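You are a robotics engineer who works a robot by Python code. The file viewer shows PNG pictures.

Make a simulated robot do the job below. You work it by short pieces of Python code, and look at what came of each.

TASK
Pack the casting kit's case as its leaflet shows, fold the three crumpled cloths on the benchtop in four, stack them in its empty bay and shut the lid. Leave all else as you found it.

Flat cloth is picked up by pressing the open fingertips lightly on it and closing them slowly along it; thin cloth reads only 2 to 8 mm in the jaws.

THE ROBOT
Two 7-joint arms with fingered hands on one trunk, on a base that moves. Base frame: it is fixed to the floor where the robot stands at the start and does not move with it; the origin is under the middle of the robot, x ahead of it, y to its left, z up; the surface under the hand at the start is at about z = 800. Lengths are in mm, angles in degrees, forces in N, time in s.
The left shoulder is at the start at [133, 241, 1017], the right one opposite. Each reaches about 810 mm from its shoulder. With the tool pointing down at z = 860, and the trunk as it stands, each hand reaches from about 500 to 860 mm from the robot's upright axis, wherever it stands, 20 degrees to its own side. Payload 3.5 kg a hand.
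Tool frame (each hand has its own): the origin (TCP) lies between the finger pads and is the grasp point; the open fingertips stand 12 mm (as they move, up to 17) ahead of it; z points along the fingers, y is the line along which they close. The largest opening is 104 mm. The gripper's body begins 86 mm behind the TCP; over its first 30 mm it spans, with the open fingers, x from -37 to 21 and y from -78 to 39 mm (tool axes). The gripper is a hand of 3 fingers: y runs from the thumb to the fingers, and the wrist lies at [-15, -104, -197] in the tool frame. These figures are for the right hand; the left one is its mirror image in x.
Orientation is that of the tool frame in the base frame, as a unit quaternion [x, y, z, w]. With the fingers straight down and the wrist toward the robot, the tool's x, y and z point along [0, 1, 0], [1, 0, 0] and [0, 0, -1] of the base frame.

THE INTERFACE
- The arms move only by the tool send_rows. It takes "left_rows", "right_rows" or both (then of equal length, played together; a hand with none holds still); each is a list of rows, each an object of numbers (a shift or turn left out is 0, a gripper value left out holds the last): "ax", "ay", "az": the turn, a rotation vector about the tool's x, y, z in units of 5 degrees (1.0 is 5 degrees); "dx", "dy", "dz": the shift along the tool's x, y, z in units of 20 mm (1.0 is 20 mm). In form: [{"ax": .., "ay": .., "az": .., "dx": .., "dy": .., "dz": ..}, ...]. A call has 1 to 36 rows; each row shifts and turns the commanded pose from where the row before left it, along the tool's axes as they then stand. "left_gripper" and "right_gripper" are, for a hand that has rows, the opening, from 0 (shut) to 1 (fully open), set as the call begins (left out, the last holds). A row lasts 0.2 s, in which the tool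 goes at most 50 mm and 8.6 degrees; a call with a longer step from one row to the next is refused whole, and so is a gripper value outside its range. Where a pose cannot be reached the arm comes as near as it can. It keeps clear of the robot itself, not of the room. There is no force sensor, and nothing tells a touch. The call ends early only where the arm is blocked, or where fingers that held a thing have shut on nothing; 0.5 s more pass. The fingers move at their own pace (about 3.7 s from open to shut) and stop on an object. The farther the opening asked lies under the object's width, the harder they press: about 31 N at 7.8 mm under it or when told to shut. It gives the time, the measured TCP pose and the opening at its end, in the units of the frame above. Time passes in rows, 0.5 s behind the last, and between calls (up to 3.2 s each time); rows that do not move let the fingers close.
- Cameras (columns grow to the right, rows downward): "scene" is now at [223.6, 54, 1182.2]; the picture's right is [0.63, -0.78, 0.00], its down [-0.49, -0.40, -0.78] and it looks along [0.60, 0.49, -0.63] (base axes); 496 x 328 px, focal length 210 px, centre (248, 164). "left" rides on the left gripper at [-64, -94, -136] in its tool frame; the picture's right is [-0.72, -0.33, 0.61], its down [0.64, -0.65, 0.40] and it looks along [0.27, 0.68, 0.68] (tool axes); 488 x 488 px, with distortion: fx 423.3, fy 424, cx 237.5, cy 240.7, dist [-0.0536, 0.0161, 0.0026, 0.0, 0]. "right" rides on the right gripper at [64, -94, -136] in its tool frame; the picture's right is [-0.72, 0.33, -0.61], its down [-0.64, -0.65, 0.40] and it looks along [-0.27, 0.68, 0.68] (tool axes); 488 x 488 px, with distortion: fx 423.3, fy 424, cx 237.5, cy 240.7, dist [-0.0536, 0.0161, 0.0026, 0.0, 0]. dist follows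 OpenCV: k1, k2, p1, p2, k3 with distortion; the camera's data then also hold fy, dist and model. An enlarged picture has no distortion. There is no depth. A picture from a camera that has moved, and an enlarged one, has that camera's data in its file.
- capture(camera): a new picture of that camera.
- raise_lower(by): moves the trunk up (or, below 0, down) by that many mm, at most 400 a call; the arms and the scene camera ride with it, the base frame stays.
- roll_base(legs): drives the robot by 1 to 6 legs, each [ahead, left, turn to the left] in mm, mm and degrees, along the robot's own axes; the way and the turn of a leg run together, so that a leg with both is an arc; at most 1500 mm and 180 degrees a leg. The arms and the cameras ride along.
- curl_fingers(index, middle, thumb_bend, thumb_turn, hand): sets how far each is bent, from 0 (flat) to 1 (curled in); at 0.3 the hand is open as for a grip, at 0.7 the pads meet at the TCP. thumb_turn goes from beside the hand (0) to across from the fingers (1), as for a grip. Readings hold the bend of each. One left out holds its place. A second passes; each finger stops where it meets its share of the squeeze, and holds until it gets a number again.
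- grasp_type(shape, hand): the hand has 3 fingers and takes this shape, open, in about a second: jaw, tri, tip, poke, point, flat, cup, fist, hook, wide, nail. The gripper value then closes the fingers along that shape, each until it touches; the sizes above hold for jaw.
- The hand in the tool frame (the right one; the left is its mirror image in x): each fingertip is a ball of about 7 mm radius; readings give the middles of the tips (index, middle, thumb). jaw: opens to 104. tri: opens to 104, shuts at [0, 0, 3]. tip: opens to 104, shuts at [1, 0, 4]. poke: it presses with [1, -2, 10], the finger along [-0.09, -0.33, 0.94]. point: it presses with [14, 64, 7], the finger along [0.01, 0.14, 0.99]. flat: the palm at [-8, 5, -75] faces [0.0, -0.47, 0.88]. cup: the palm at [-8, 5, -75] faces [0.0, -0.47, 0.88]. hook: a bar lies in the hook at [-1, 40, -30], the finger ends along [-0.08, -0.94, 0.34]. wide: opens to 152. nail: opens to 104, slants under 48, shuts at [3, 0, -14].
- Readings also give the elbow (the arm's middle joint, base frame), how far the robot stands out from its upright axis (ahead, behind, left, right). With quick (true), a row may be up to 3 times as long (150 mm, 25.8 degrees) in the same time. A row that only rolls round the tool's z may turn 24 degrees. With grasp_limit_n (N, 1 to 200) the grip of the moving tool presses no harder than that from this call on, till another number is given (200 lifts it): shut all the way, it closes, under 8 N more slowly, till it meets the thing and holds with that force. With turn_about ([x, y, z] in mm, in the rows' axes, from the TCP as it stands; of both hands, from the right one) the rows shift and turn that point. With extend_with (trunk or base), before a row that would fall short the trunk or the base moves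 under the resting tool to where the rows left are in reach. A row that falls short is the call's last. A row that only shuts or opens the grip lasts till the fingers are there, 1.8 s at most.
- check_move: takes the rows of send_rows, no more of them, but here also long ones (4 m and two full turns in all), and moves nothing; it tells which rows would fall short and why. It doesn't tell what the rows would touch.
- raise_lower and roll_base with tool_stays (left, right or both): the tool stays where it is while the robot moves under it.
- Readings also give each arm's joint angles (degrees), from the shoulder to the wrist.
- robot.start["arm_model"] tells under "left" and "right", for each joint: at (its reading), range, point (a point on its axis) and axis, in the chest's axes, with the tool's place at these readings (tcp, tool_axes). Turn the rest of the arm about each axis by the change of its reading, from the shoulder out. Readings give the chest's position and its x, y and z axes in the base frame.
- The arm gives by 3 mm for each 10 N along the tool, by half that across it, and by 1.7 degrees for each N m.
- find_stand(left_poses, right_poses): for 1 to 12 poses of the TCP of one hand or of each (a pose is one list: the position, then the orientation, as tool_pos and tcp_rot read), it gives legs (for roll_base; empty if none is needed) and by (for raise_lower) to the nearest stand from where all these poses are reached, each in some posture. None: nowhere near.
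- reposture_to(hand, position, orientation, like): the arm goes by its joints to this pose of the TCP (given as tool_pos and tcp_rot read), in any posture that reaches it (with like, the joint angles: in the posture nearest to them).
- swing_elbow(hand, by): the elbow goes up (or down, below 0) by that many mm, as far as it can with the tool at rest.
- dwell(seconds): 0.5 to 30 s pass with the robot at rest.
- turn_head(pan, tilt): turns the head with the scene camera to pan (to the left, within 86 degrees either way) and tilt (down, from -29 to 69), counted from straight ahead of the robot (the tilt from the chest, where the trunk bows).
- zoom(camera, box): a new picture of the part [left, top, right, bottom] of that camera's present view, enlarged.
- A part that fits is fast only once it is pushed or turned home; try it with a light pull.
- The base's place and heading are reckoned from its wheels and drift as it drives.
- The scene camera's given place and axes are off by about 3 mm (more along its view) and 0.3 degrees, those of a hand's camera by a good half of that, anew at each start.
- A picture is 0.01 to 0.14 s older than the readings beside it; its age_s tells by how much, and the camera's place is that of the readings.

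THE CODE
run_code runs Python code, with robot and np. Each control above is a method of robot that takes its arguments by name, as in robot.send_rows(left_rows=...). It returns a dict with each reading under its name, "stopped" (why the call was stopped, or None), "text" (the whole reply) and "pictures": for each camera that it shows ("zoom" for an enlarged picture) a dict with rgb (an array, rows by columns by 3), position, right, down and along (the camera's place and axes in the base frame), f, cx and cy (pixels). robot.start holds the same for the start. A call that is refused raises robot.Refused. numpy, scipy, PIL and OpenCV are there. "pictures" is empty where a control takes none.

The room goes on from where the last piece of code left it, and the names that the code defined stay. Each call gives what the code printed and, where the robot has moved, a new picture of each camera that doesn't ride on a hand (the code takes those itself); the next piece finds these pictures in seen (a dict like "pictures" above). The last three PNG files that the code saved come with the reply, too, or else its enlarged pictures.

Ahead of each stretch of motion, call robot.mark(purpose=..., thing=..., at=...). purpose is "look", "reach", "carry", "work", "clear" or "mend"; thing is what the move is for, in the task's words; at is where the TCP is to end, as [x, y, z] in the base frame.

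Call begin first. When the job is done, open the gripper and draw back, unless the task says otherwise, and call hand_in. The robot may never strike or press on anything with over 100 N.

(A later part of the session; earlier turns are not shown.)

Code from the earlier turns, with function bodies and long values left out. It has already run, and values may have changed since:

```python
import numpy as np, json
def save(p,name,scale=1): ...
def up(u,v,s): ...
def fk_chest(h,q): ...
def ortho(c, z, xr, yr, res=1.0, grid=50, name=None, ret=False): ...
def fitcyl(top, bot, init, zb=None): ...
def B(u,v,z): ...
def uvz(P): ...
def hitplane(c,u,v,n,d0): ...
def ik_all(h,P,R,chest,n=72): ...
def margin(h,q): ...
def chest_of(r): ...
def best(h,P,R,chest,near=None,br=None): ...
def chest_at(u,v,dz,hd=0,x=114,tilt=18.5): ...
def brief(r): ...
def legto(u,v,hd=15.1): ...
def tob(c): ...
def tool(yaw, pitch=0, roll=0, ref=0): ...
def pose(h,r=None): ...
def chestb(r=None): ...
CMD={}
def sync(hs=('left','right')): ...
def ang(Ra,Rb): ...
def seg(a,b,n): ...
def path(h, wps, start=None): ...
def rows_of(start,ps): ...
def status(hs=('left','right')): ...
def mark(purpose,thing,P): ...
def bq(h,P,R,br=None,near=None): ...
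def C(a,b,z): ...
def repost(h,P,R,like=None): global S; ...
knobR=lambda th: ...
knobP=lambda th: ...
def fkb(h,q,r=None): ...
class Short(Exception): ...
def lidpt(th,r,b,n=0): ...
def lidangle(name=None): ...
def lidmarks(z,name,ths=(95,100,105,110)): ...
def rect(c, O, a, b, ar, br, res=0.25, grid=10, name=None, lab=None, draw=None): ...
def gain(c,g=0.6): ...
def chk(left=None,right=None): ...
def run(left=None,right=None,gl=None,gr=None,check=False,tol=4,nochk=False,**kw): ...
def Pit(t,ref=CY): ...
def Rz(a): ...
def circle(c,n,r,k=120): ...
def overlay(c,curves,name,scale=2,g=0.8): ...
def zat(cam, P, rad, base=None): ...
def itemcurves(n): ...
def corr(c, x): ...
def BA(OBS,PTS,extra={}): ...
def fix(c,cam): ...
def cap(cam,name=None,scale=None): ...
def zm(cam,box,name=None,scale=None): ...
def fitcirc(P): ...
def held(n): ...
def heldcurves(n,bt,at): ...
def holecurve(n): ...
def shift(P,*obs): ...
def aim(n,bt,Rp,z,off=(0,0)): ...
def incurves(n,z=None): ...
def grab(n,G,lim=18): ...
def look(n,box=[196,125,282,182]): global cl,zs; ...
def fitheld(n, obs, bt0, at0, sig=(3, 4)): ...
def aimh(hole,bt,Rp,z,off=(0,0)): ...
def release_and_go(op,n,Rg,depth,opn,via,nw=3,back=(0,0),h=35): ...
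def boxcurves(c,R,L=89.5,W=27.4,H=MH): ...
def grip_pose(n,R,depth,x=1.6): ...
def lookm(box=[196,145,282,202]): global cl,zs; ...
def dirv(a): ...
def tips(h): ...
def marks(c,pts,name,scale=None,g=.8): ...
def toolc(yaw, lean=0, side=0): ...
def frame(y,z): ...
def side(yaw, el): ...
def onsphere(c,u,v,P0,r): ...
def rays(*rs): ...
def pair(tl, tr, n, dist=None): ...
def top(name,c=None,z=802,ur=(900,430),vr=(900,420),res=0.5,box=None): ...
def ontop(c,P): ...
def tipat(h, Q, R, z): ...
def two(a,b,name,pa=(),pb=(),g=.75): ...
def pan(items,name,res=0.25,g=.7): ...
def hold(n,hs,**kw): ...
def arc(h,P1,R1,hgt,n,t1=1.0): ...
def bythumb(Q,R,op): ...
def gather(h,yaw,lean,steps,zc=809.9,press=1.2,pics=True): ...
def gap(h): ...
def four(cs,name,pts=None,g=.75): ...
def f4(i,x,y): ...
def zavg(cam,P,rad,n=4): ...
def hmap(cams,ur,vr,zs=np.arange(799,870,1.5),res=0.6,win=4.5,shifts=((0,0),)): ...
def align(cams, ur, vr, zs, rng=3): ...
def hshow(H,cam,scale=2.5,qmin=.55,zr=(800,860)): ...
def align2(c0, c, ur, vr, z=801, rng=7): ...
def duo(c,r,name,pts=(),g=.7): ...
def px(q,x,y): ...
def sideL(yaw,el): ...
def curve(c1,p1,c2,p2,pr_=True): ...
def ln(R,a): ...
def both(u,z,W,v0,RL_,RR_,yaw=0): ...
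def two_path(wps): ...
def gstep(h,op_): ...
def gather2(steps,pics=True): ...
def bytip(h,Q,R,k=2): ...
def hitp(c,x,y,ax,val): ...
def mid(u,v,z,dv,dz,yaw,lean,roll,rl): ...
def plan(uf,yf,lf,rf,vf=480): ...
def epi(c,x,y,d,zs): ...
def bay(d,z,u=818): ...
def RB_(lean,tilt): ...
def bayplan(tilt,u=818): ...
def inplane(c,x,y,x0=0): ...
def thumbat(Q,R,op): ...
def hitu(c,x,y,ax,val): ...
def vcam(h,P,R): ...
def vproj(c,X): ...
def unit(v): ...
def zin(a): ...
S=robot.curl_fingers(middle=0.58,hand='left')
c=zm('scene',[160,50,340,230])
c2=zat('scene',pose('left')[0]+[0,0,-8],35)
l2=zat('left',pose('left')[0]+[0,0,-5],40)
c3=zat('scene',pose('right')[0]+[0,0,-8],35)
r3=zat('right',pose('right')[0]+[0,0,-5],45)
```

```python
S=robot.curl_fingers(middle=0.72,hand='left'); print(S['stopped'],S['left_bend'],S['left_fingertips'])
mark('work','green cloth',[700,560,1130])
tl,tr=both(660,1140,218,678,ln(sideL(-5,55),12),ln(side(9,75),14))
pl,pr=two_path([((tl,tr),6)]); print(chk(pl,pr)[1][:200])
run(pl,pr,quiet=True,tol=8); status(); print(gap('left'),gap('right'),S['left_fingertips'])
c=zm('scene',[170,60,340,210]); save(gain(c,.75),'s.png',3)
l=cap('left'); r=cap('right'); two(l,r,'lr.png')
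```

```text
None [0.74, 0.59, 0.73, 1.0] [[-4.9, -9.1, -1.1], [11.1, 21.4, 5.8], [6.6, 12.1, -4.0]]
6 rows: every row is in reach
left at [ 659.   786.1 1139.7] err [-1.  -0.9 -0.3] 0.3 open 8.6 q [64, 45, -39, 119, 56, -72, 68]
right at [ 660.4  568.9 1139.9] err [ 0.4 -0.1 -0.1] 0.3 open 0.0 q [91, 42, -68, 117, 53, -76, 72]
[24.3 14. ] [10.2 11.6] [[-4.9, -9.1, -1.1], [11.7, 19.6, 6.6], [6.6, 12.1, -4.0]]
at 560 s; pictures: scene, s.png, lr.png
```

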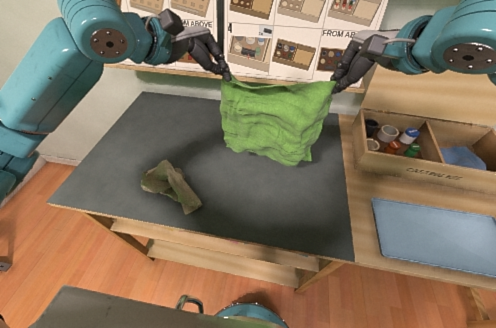

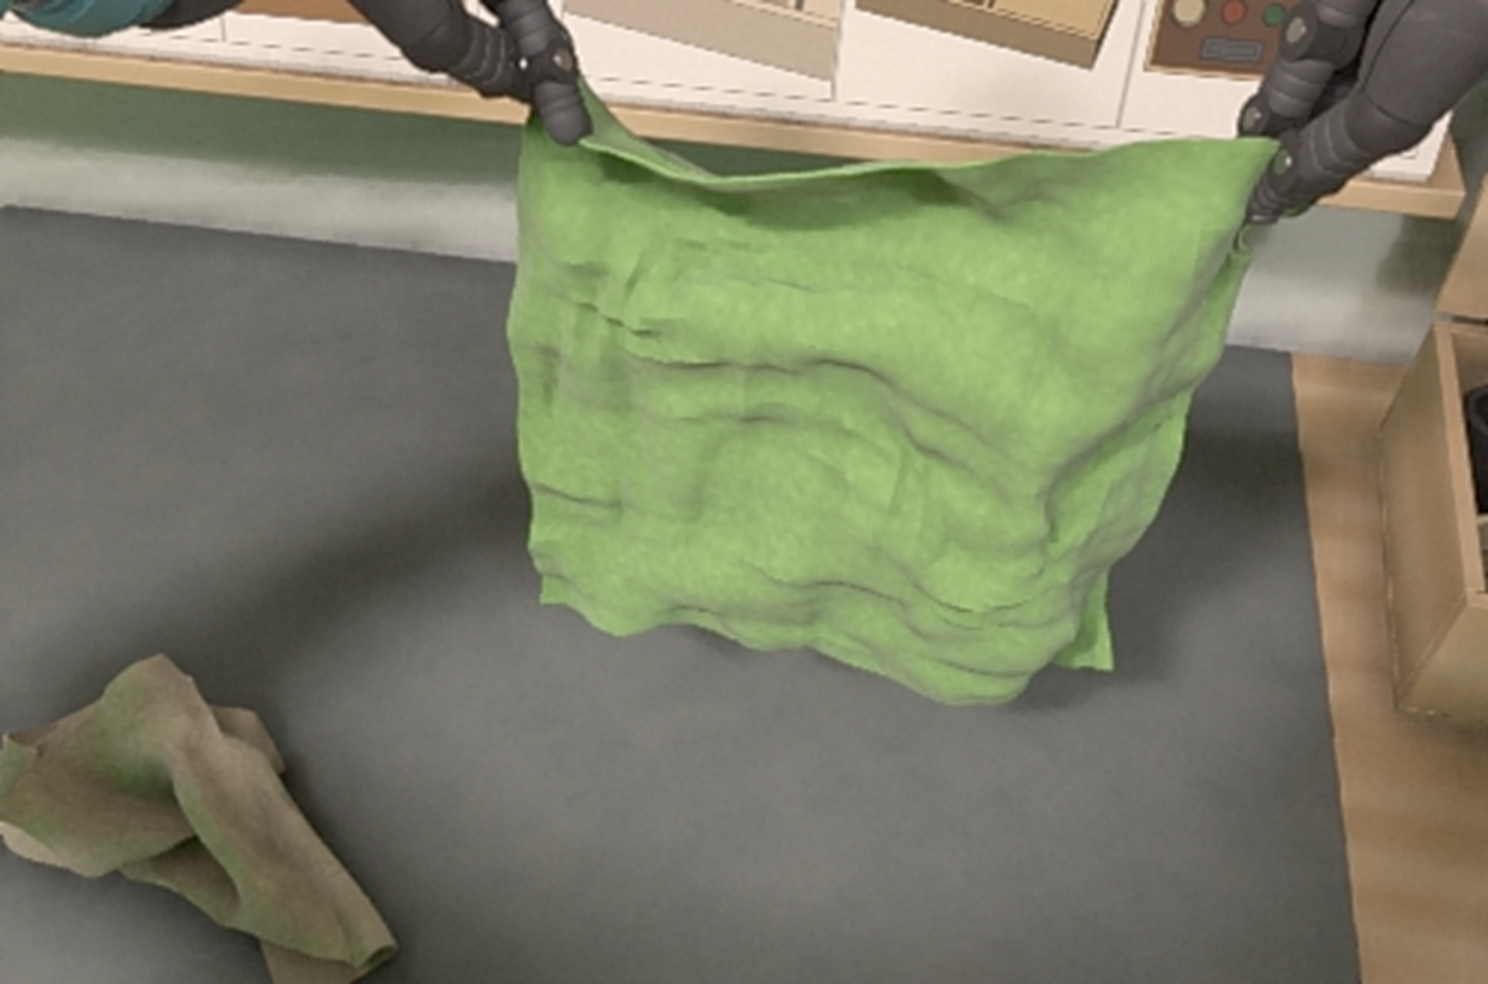

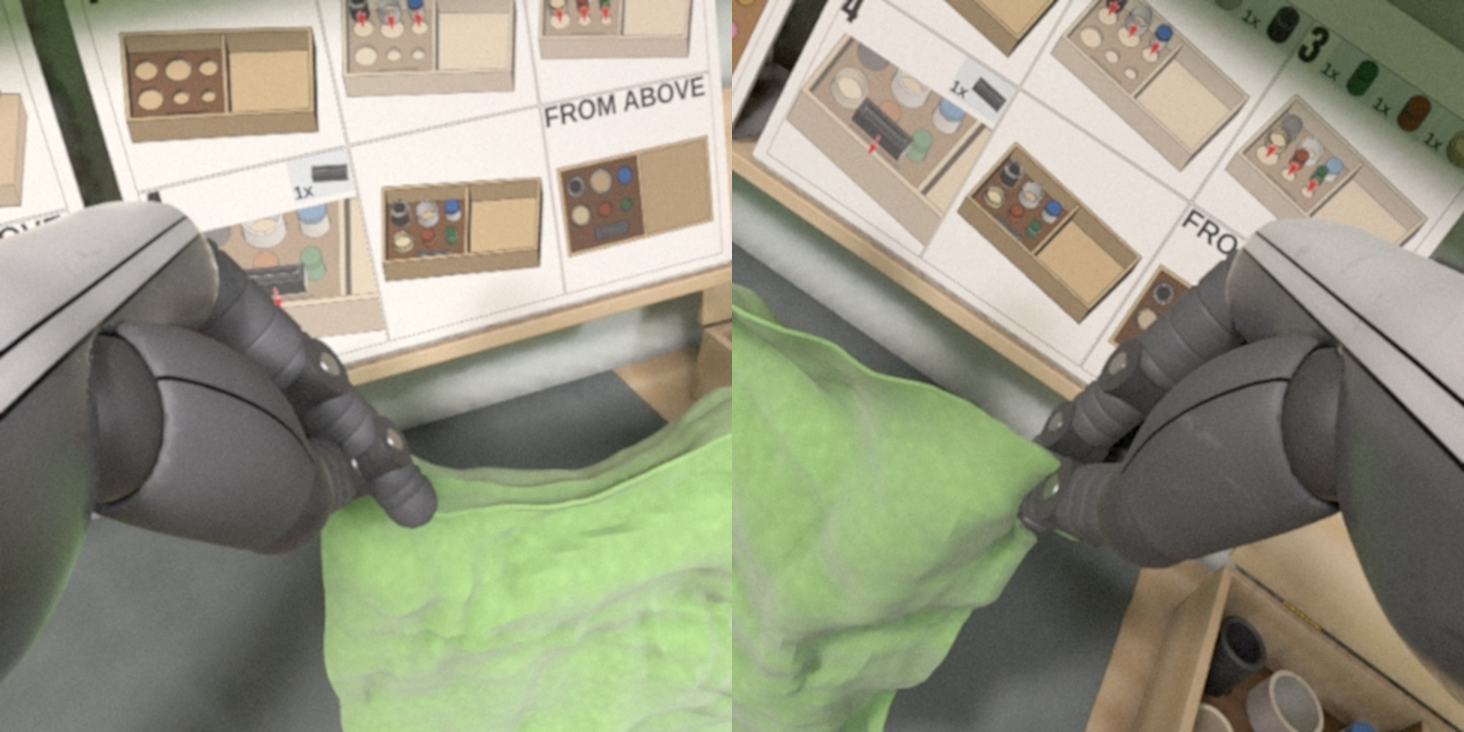

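```python
oL=np.array([9,16,1.]); oR=np.array([2,0,4.])
def pin(h): P,R=pose(h); return P+R@(oL if h=='left' else oR)
print(pin('left').round(0),pin('right').round(0),np.linalg.norm(pin('left')-pin('right')))
def bothp(u,z,W,v0,RL_,RR_,yaw=0):
    (a,_),(b,_)=both(u,z,W,v0,RL_,RR_,yaw); return (a-RL_@oL,RL_),(b-RR_@oR,RR_)
RL0=ln(sideL(-5,55),15); RR0=ln(side(9,80),18); RL1=ln(sideL(-8,58),5); RR1=ln(side(12,80),8)
W=225; v0=660
w1=[(bothp(u,z,W,v0,RL0,RR0),n) for u,z,n in [(760,1115,3),(812,1075,3),(810,1045,2),(785,1022,2),(750,1006,2)]]
w2=[(bothp(690,975,W,v0,RL0,RR0),3),(bothp(600,915,W,v0,ln(sideL(-6,56),10),ln(side(10,80),13)),4),(bothp(520,860,W,v0,RL1,RR1),4),(bothp(474,838,W,v0,RL1,RR1),3)]
print(chk(*two_path(w1+w2))[1][:300])
mark('work','green cloth',w2[-1][0][1][0])
run(*two_path(w1),quiet=True,tol=8); status(); print(gap('left'),gap('right'))
c=zm('scene',[190,85,340,205]); save(gain(c,.75),'s.png',3)
```

```text
[ 676.  793. 1136.] [ 661.  572. 1137.] 221.82398526789135
26 rows: every row is in reach
left at [ 732.8  764.  1008.6] err [-0.7 -0.7  0. ] 0.2 open 8.6 q [53, 35, -45, 101, 39, -52, 62]
right at [ 749.3  544.6 1009.5] err [ 0.2 -0.1  0.1] 0.3 open 0.0 q [76, 38, -74, 100, 33, -56, 66]
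[24.3 14. ] [10.2 11.6]
at 563 s; pictures: scene, s.png
```

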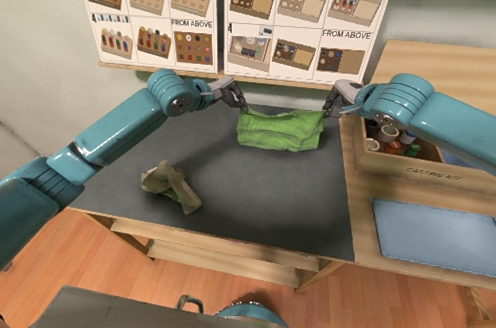

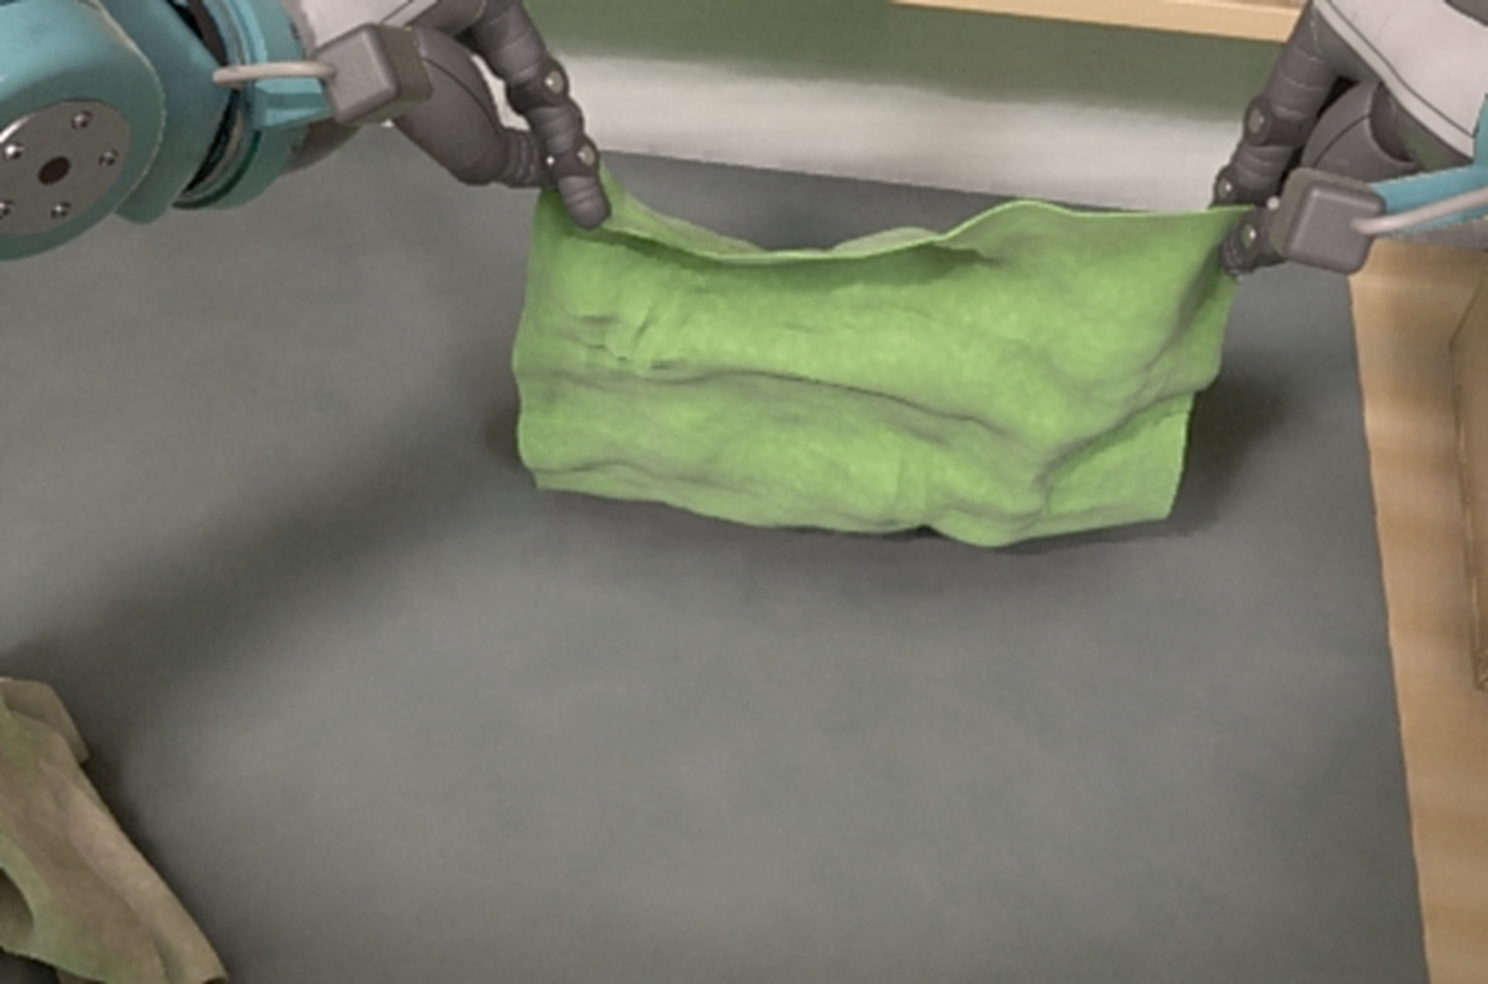

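```python
W=232
w2=[(bothp(690,975,W,v0,RL0,RR0),3),(bothp(600,915,W,v0,ln(sideL(-6,56),10),ln(side(10,80),13)),4),(bothp(520,860,W,v0,RL1,RR1),4),(bothp(478,840,W,v0,RL1,RR1),3)]
run(*two_path(w2),quiet=True,tol=8); status(); print(gap('left'),gap('right'))
c=top('t.png',box=[185,105,345,240],ur=(820,440),vr=(860,460),res=0.4); save(gain(c,.75),'s.png',3)
```

```text
left at [461.  770.6 844.6] err [-0.1  0.2  0.2] 0.1 open 8.6 q [6, 54, -47, 133, 8, -43, 76]
right at [478.3 541.7 843.7] err [0.3 0.4 0.1] 0.2 open 0.0 q [46, 53, -88, 136, -3, -68, 88]
[24.3 14. ] [10.2 11.6]
at 566 s; pictures: scene, t.png, s.png
```

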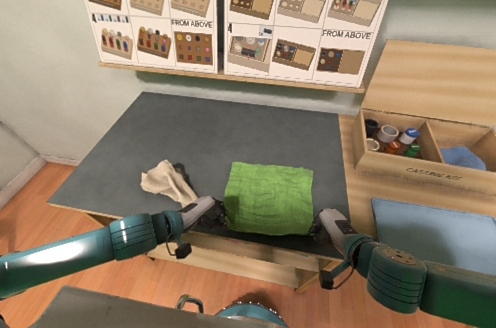

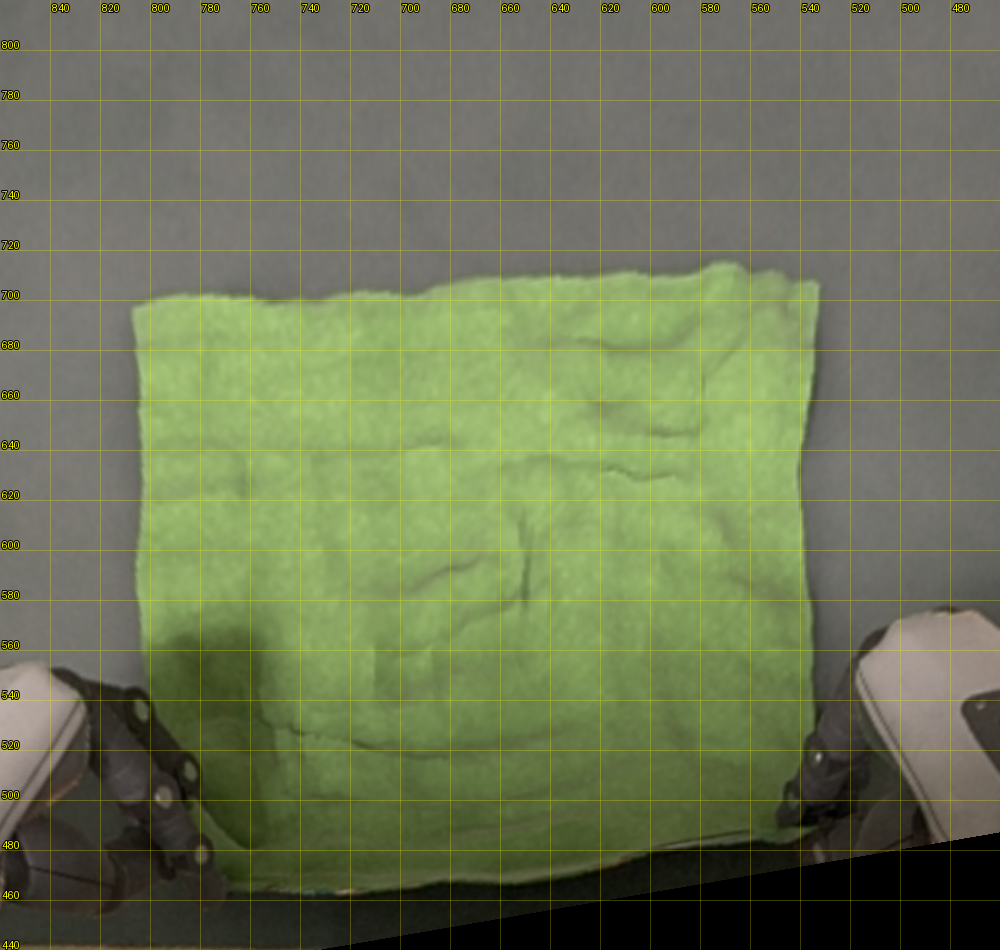

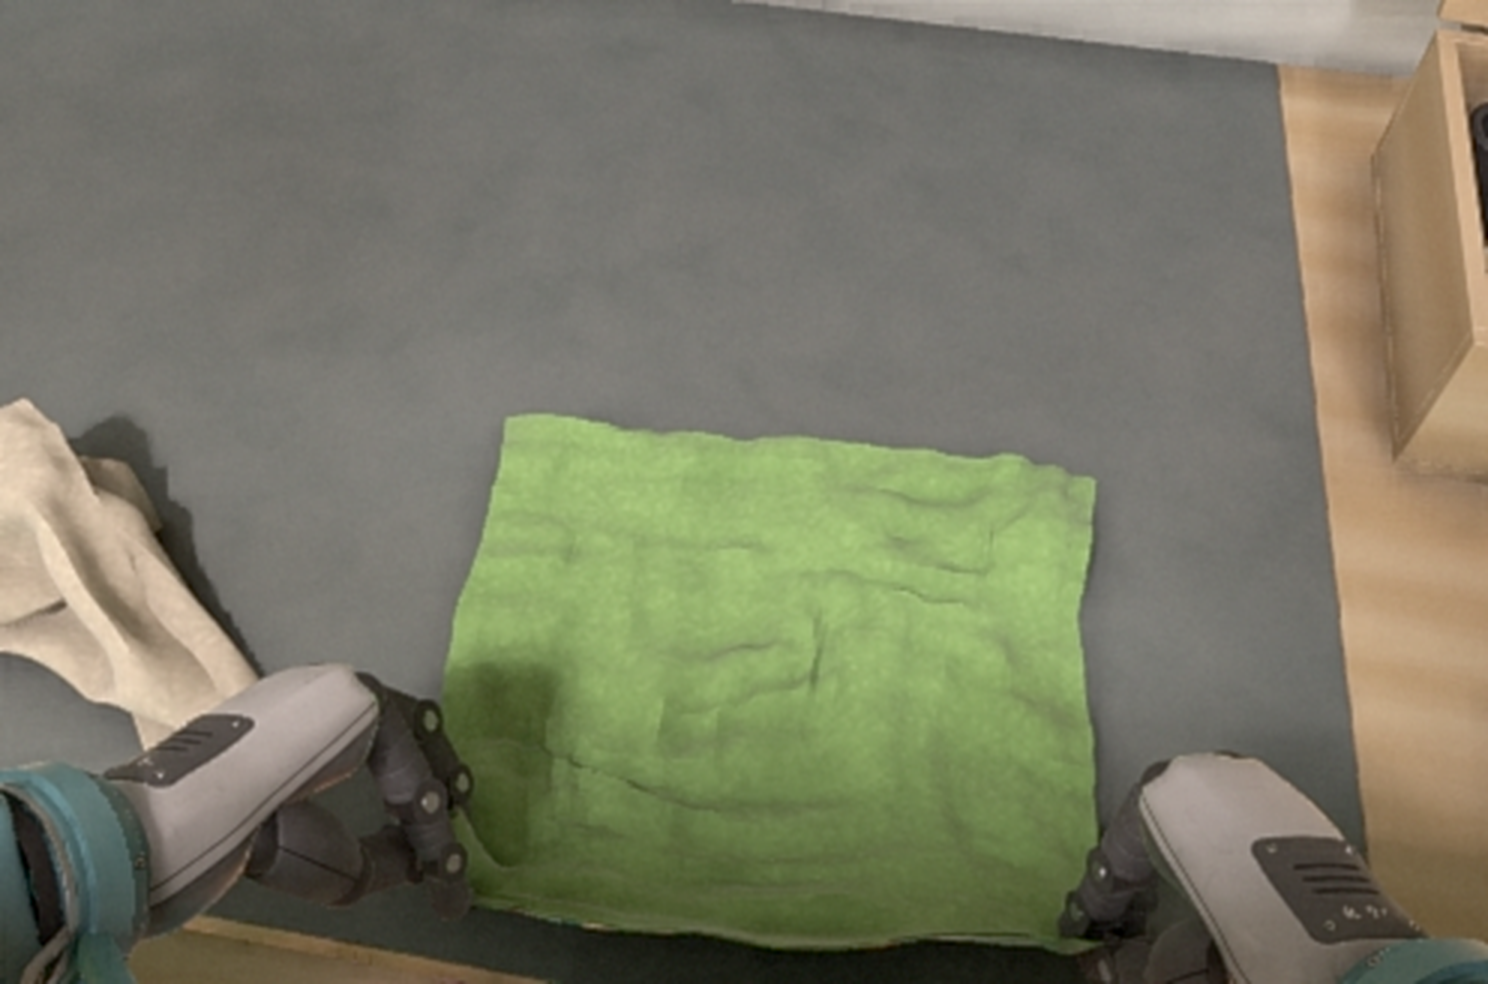

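```python
RLf=ln(sideL(0,60),-4); RRf=ln(side(10,84),-4)
QA=np.array([662,778,820.]); QB=np.array([668,547,819.])
TA=QA-RLf@oL; TB=QB-RRf@oR; mark('work','green cloth',TB)
pl=arc('left',TA,RLf,66,13); pr=arc('right',TB,RRf,66,13)
run(pl,pr,quiet=True); print(gap('left'),gap('right'),tips('left').round(0))
c1=top('t.png',box=[195,120,335,225],ur=(760,500),vr=(860,480),res=0.3)
two(zat('left',QA,70),zat('right',QB,70),'lr.png')
```

```text
[24.3 14. ] [10.2 10.6] [[637. 768. 831.]
 [665. 778. 814.]
 [658. 779. 826.]]
at 570 s; pictures: scene, t.png, lr.png
```

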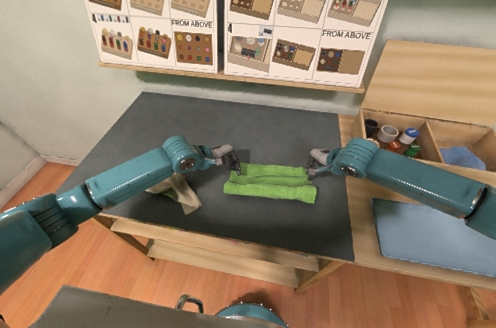

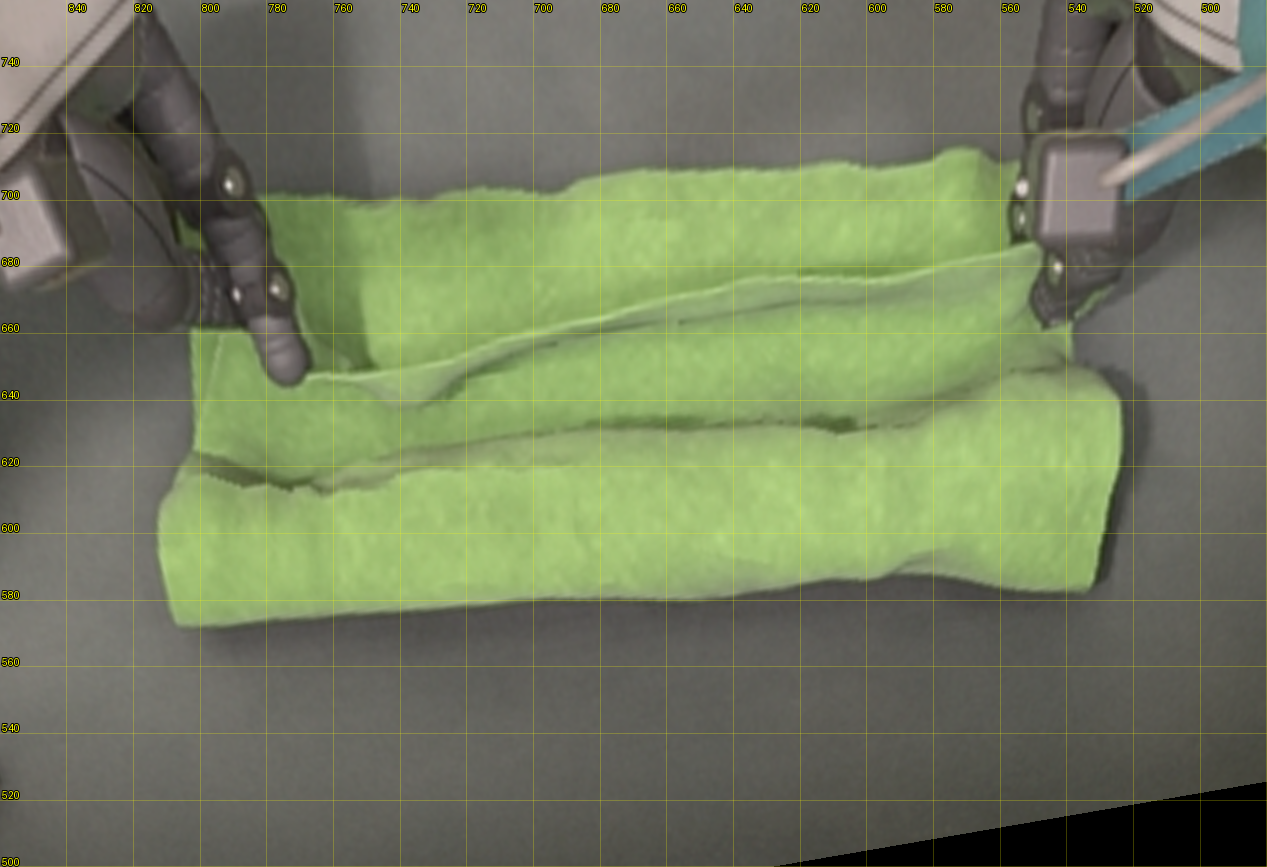

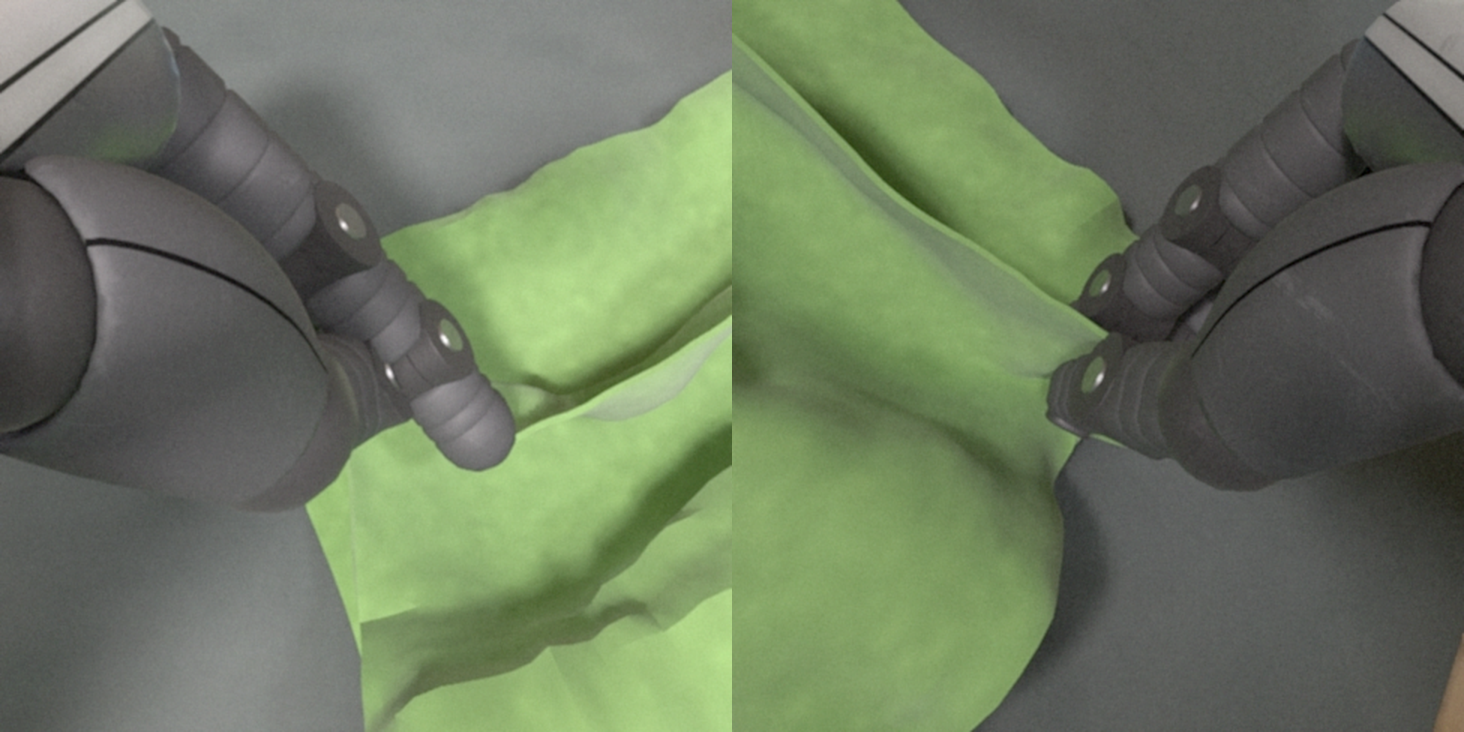

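```python
RLg=ln(sideL(0,62),-18); RRg=ln(side(8,84),-18)
QA2=np.array([678,777,820.]); QB2=np.array([675,547,818.])
TA=QA2-RLg@oL; TB=QB2-RRg@oR
run(path('left',[(TA,RLg,8,3)]),path('right',[(TB,RRg,8,3)]),quiet=True)
print(tips('left').round(0),tips('right').round(0))
a=zat('left',QA2,70); b=zat('right',QB2,70)
c1=top('t.png',box=[195,120,335,225],ur=(760,500),vr=(860,480),res=0.3)
two(a,b,'lr.png')
```

```text
[[654. 770. 835.]
 [679. 777. 813.]
 [675. 778. 827.]] [[678. 553. 818.]
 [676. 537. 818.]
 [671. 546. 821.]]
at 571 s; pictures: scene, t.png, lr.png
```

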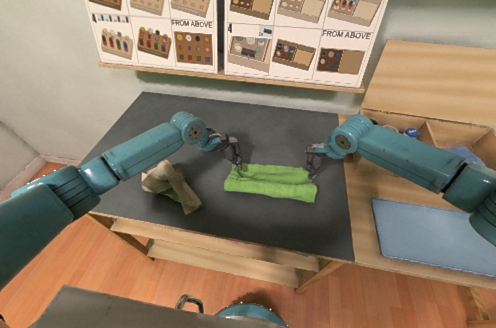

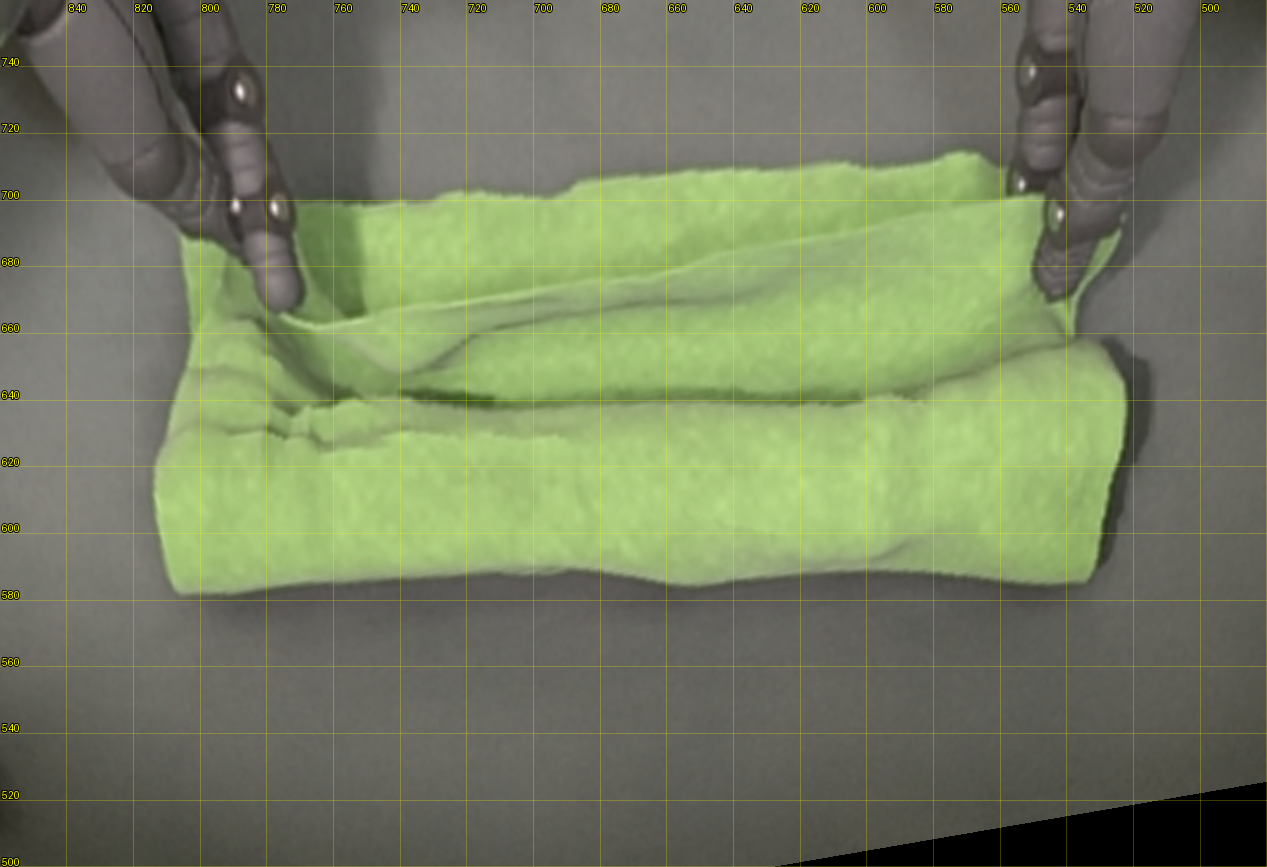

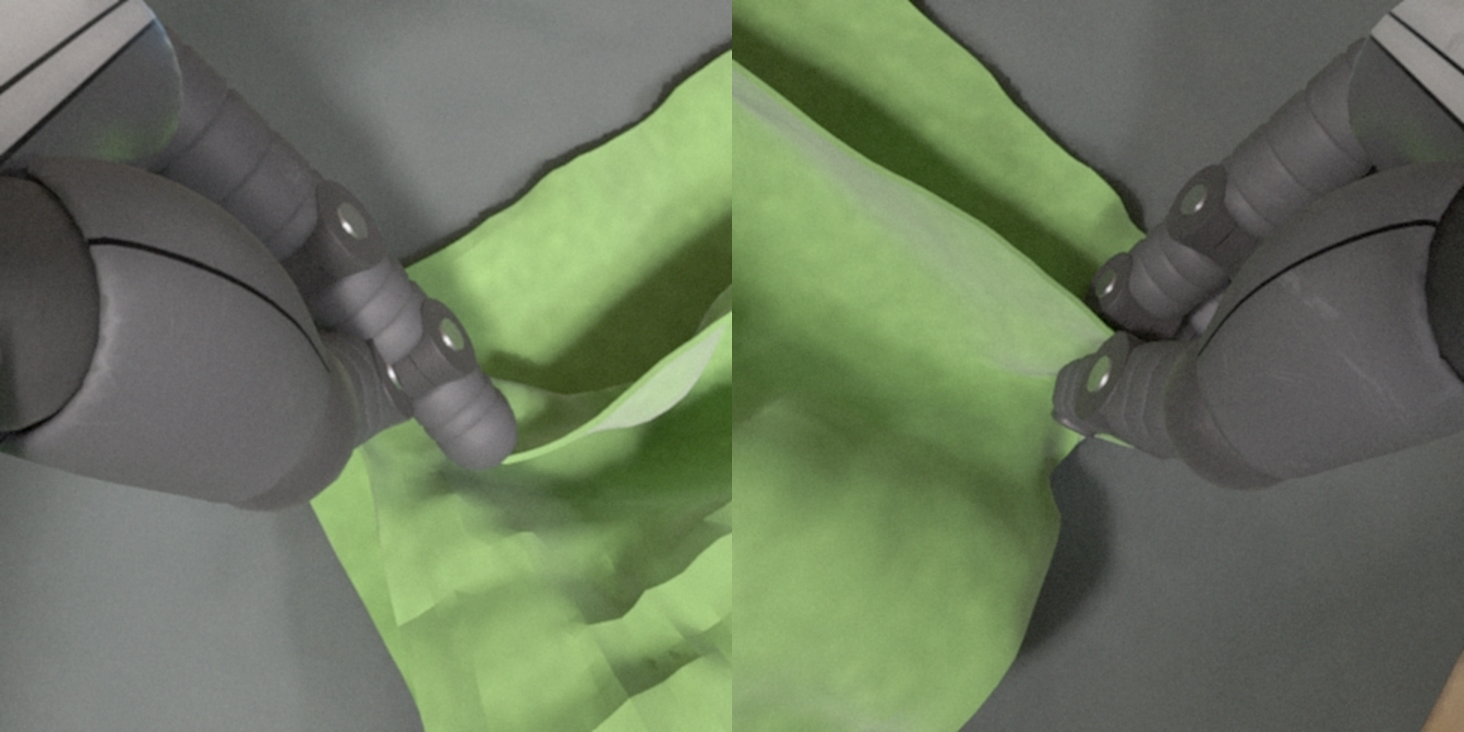

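```python
mark('clear','green cloth',TB+[20,0,10])
pl=path('left',[(TA+[24,0,0],ln(sideL(0,64),-8),40,6)]); pr=path('right',[(TB+[10,0,3],ln(side(8,84),-8),40,6)])
run(pl,pr,gl=26,gr=26,quiet=True); print(tips('left').round(0),tips('right').round(0))
a=zat('left',QA2,70); b=zat('right',QB2,70)
c1=top('t.png',box=[195,120,335,225],ur=(760,500),vr=(860,480),res=0.3)
two(a,b,'lr.png')
```

```text
[[706. 764. 825.]
 [706. 778. 819.]
 [665. 771. 829.]] [[706. 554. 818.]
 [707. 538. 817.]
 [666. 543. 825.]]
at 572 s; pictures: scene, t.png, lr.png
```

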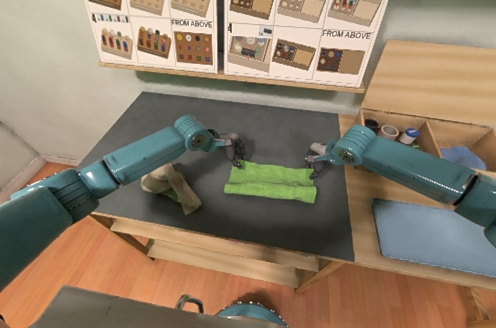

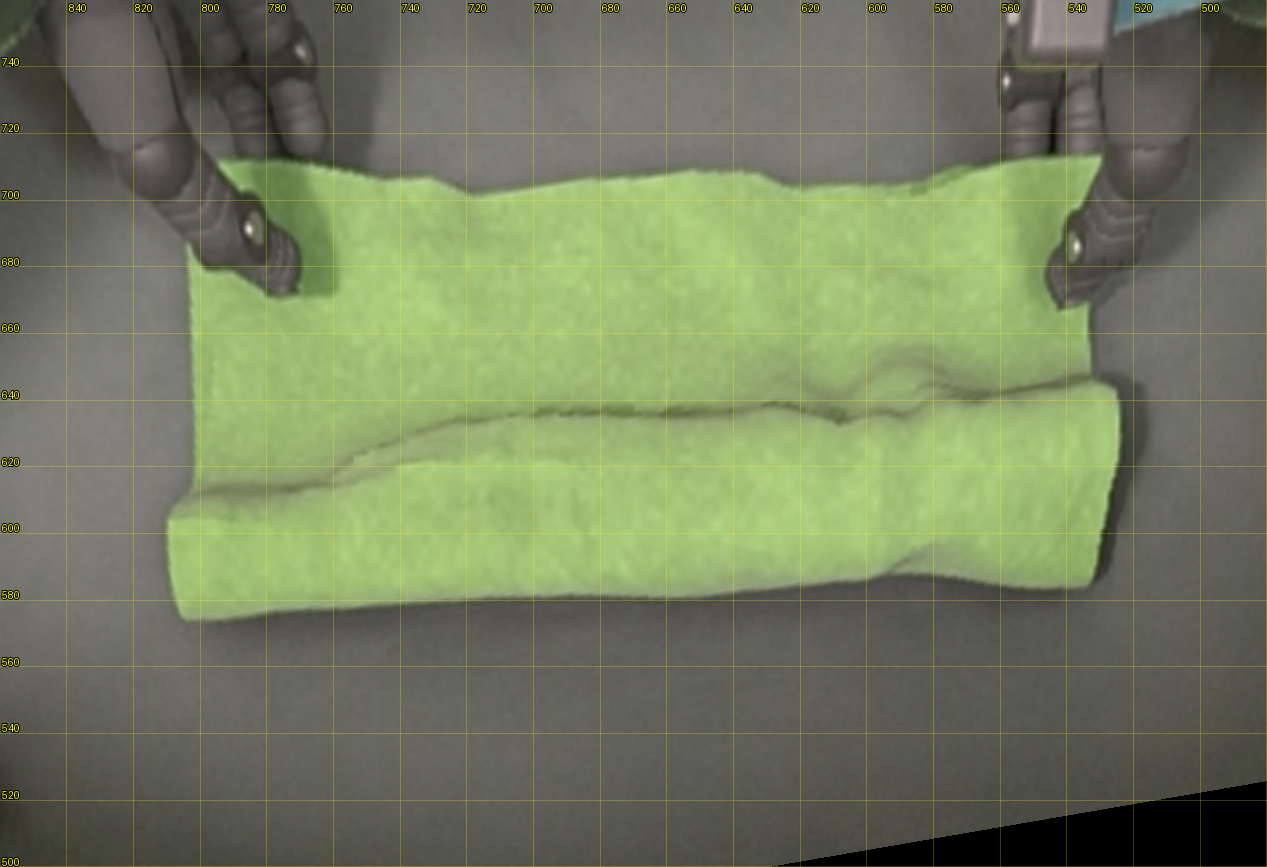

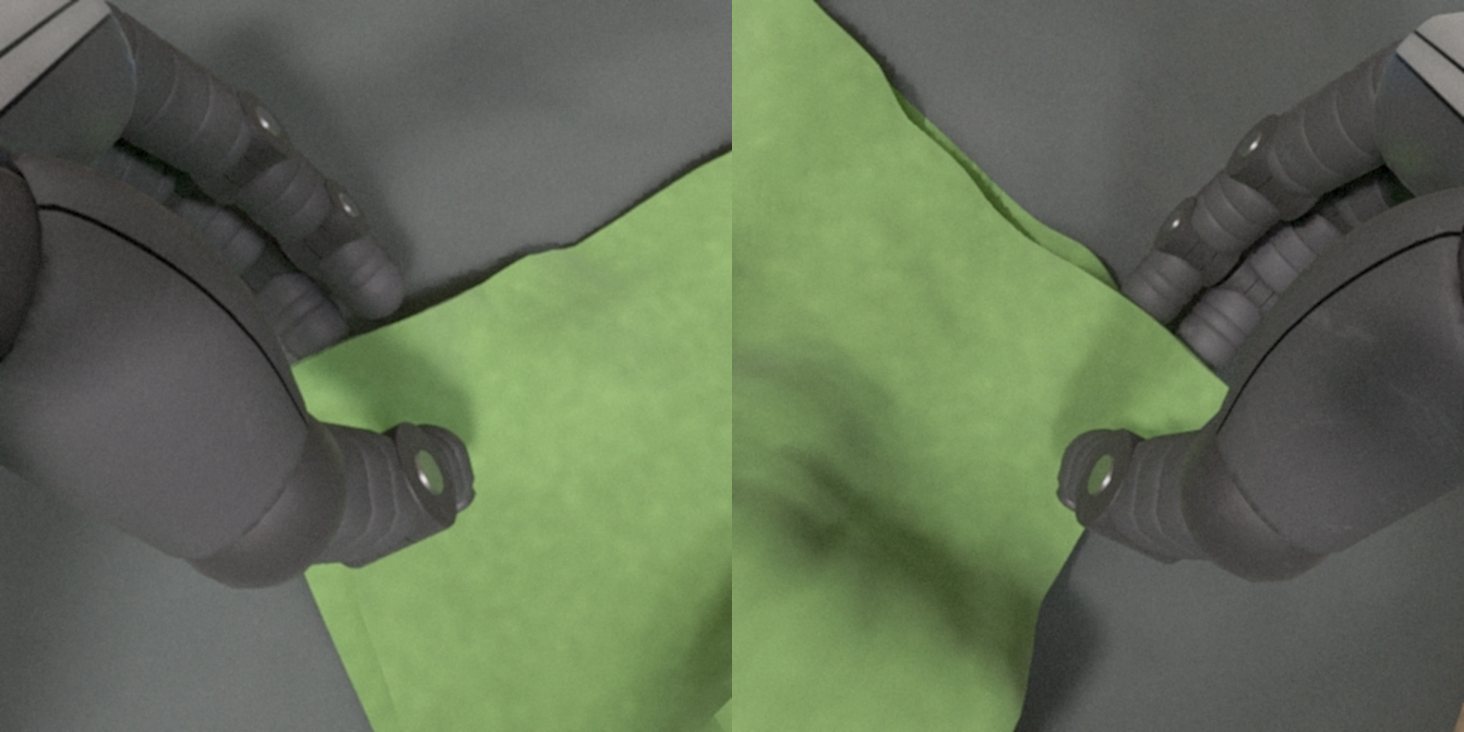

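```python
RLd=ln(sideL(0,72),10); RRd=ln(side(6,86),10)
def thumbR(Q,R,op): return np.asarray(Q,float)-R@np.array([0,-(op/2+8.2),2.4])
mark('work','green cloth',thumbR([654,552,810.5],RRd,36))
def sw(v,R): return [(thumbR([668,v,817],R,36),R,6,3),(thumbR([668,v,810.4],R,36),R,4,2),(thumbR([653,v,810.4],R,36),R,5,3),(thumbR([653,v,822],R,36),R,12,1)]
pl=path('left',sw(772,RLd)); pr=path('right',sw(553,RRd))
pl+=path('left',[([690,765,875],toolc(-30,8),25)],pl[-1]); pr+=path('right',[([690,560,875],toolc(35,8),25)],pr[-1])
print(len(pl),len(pr),chk(pl,pr)[1][:100])
run(pl,pr,gl=36,gr=36,quiet=True,tol=6)
c1=top('t.png',box=[195,120,335,225],ur=(760,500),vr=(860,480),res=0.3)
two(cap('left'),cap('right'),'lr.png')
```

```text
14 13 14 rows: every row is in reach
at 576 s; pictures: scene, t.png, lr.png
```

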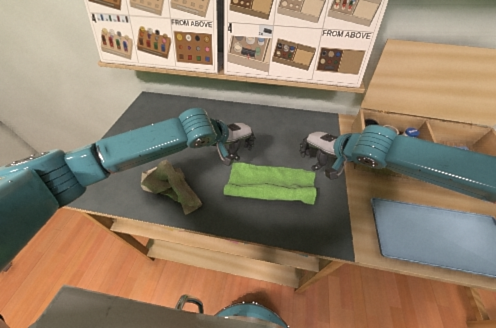

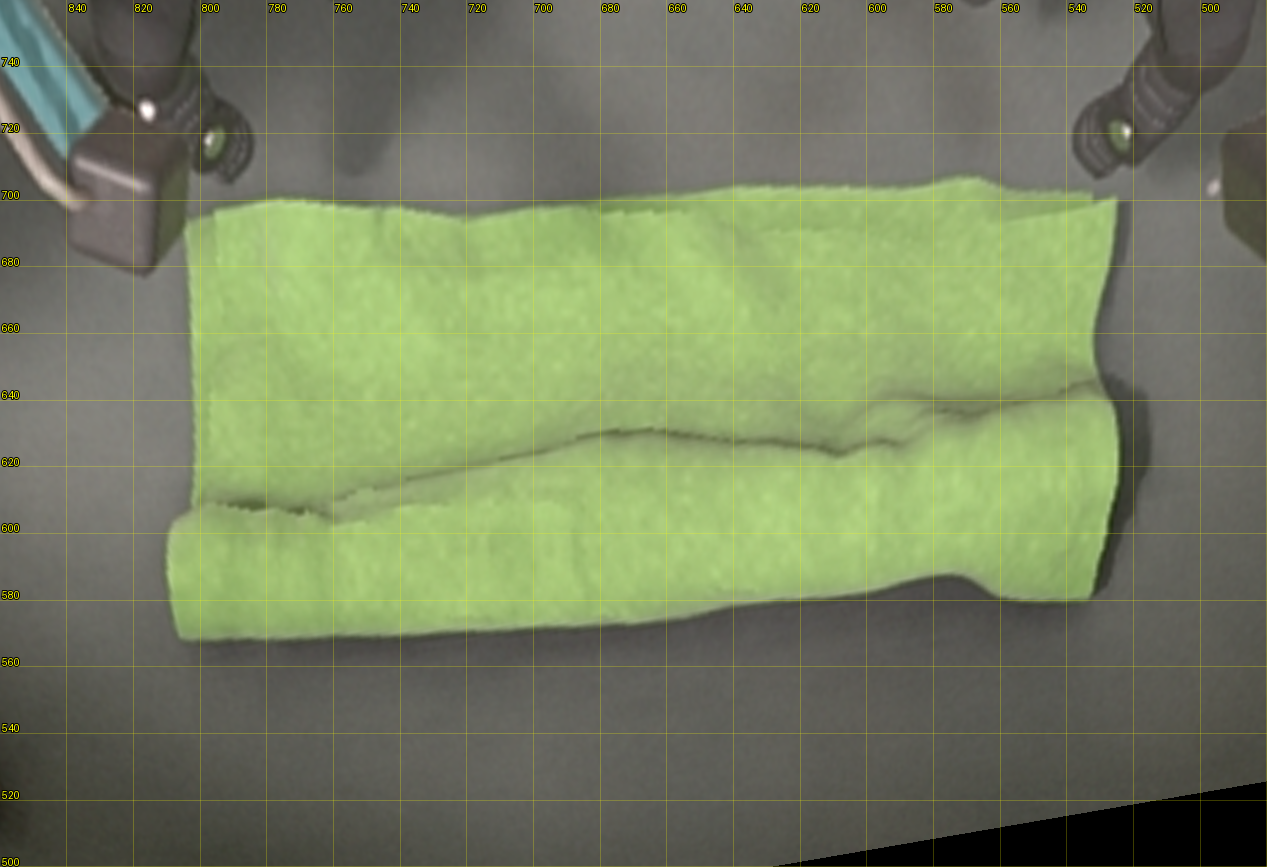

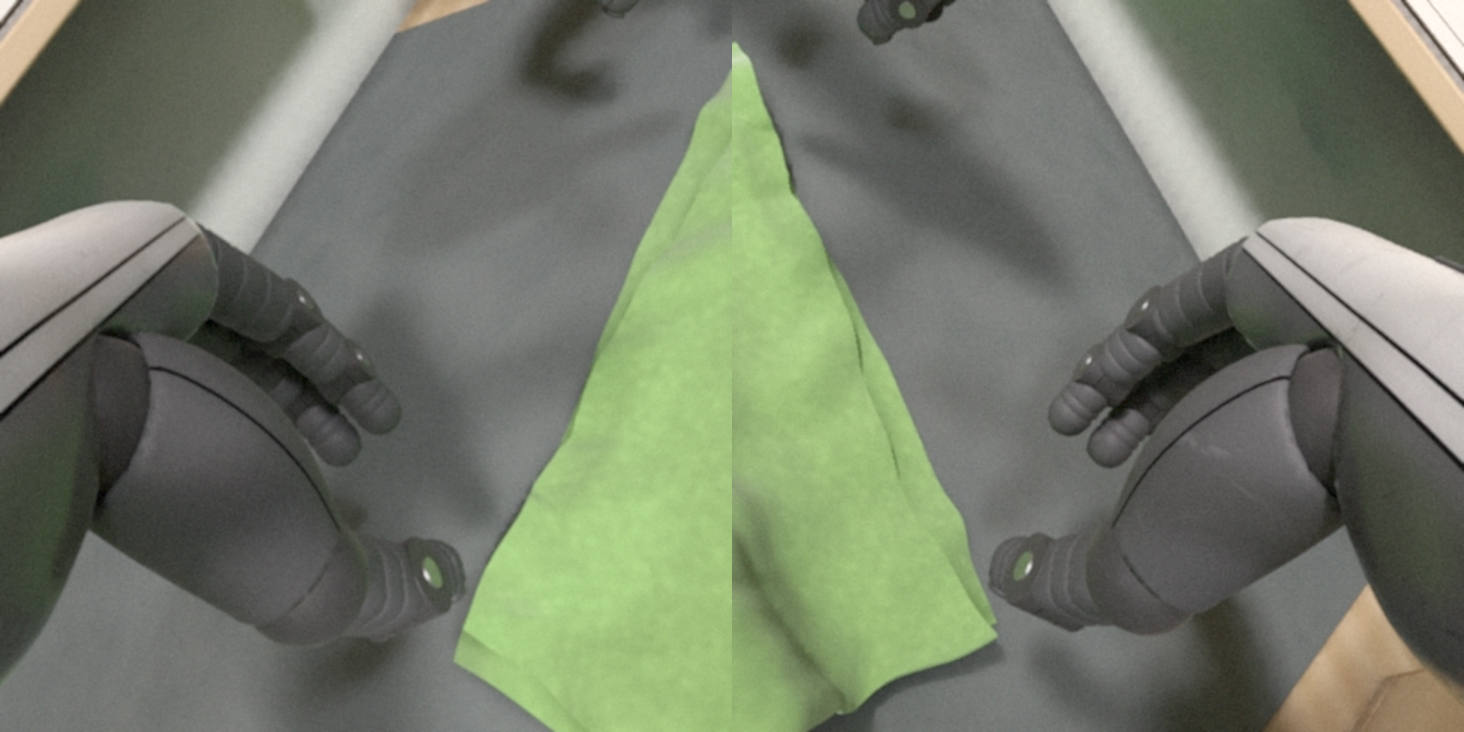

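```python
RLp=toolc(-82,22,4); RRp=toolc(94,23,-14)
th=np.array([0,-7.5,3.2])
A0=np.array([684,730,809.6])-RLp@th; B0=np.array([698.5,606,809.0])-RRp@th; B1=np.array([695,652,809.0])-RRp@th
pl=path('left',[(A0+[0,3,22],RLp,99,7),(A0+[0,0,6],RLp,99,2)]); pr=path('right',[(B0+[0,-3,22],RRp,99,8),(B0+[0,0,6],RRp,99,2)])
print(chk(pl,pr+path('right',[(B0,RRp,9),(B1,RRp,9)],pr[-1]))[1][:200])
mark('work','green cloth',B1)
run(pl,pr,gl=0,gr=0,quiet=True,grasp_limit_n=20); print(tips('left').round(1),tips('right').round(1))
r=zat('right',[697,610,805],50); c=zat('scene',[697,610,805],50); duo(c,r,'d.png',pts=[[698.5,606,803],[704,606,803],[691,606,804]])
```

```text
17 rows: every row is in reach
[[677.3 719.8 819. ]
 [695.5 721.4 818.9]
 [683.9 729.9 816.3]] [[691.7 617.  818.3]
 [707.5 615.5 822.2]
 [699.1 607.5 817.8]]
at 581 s; pictures: scene, d.png
```

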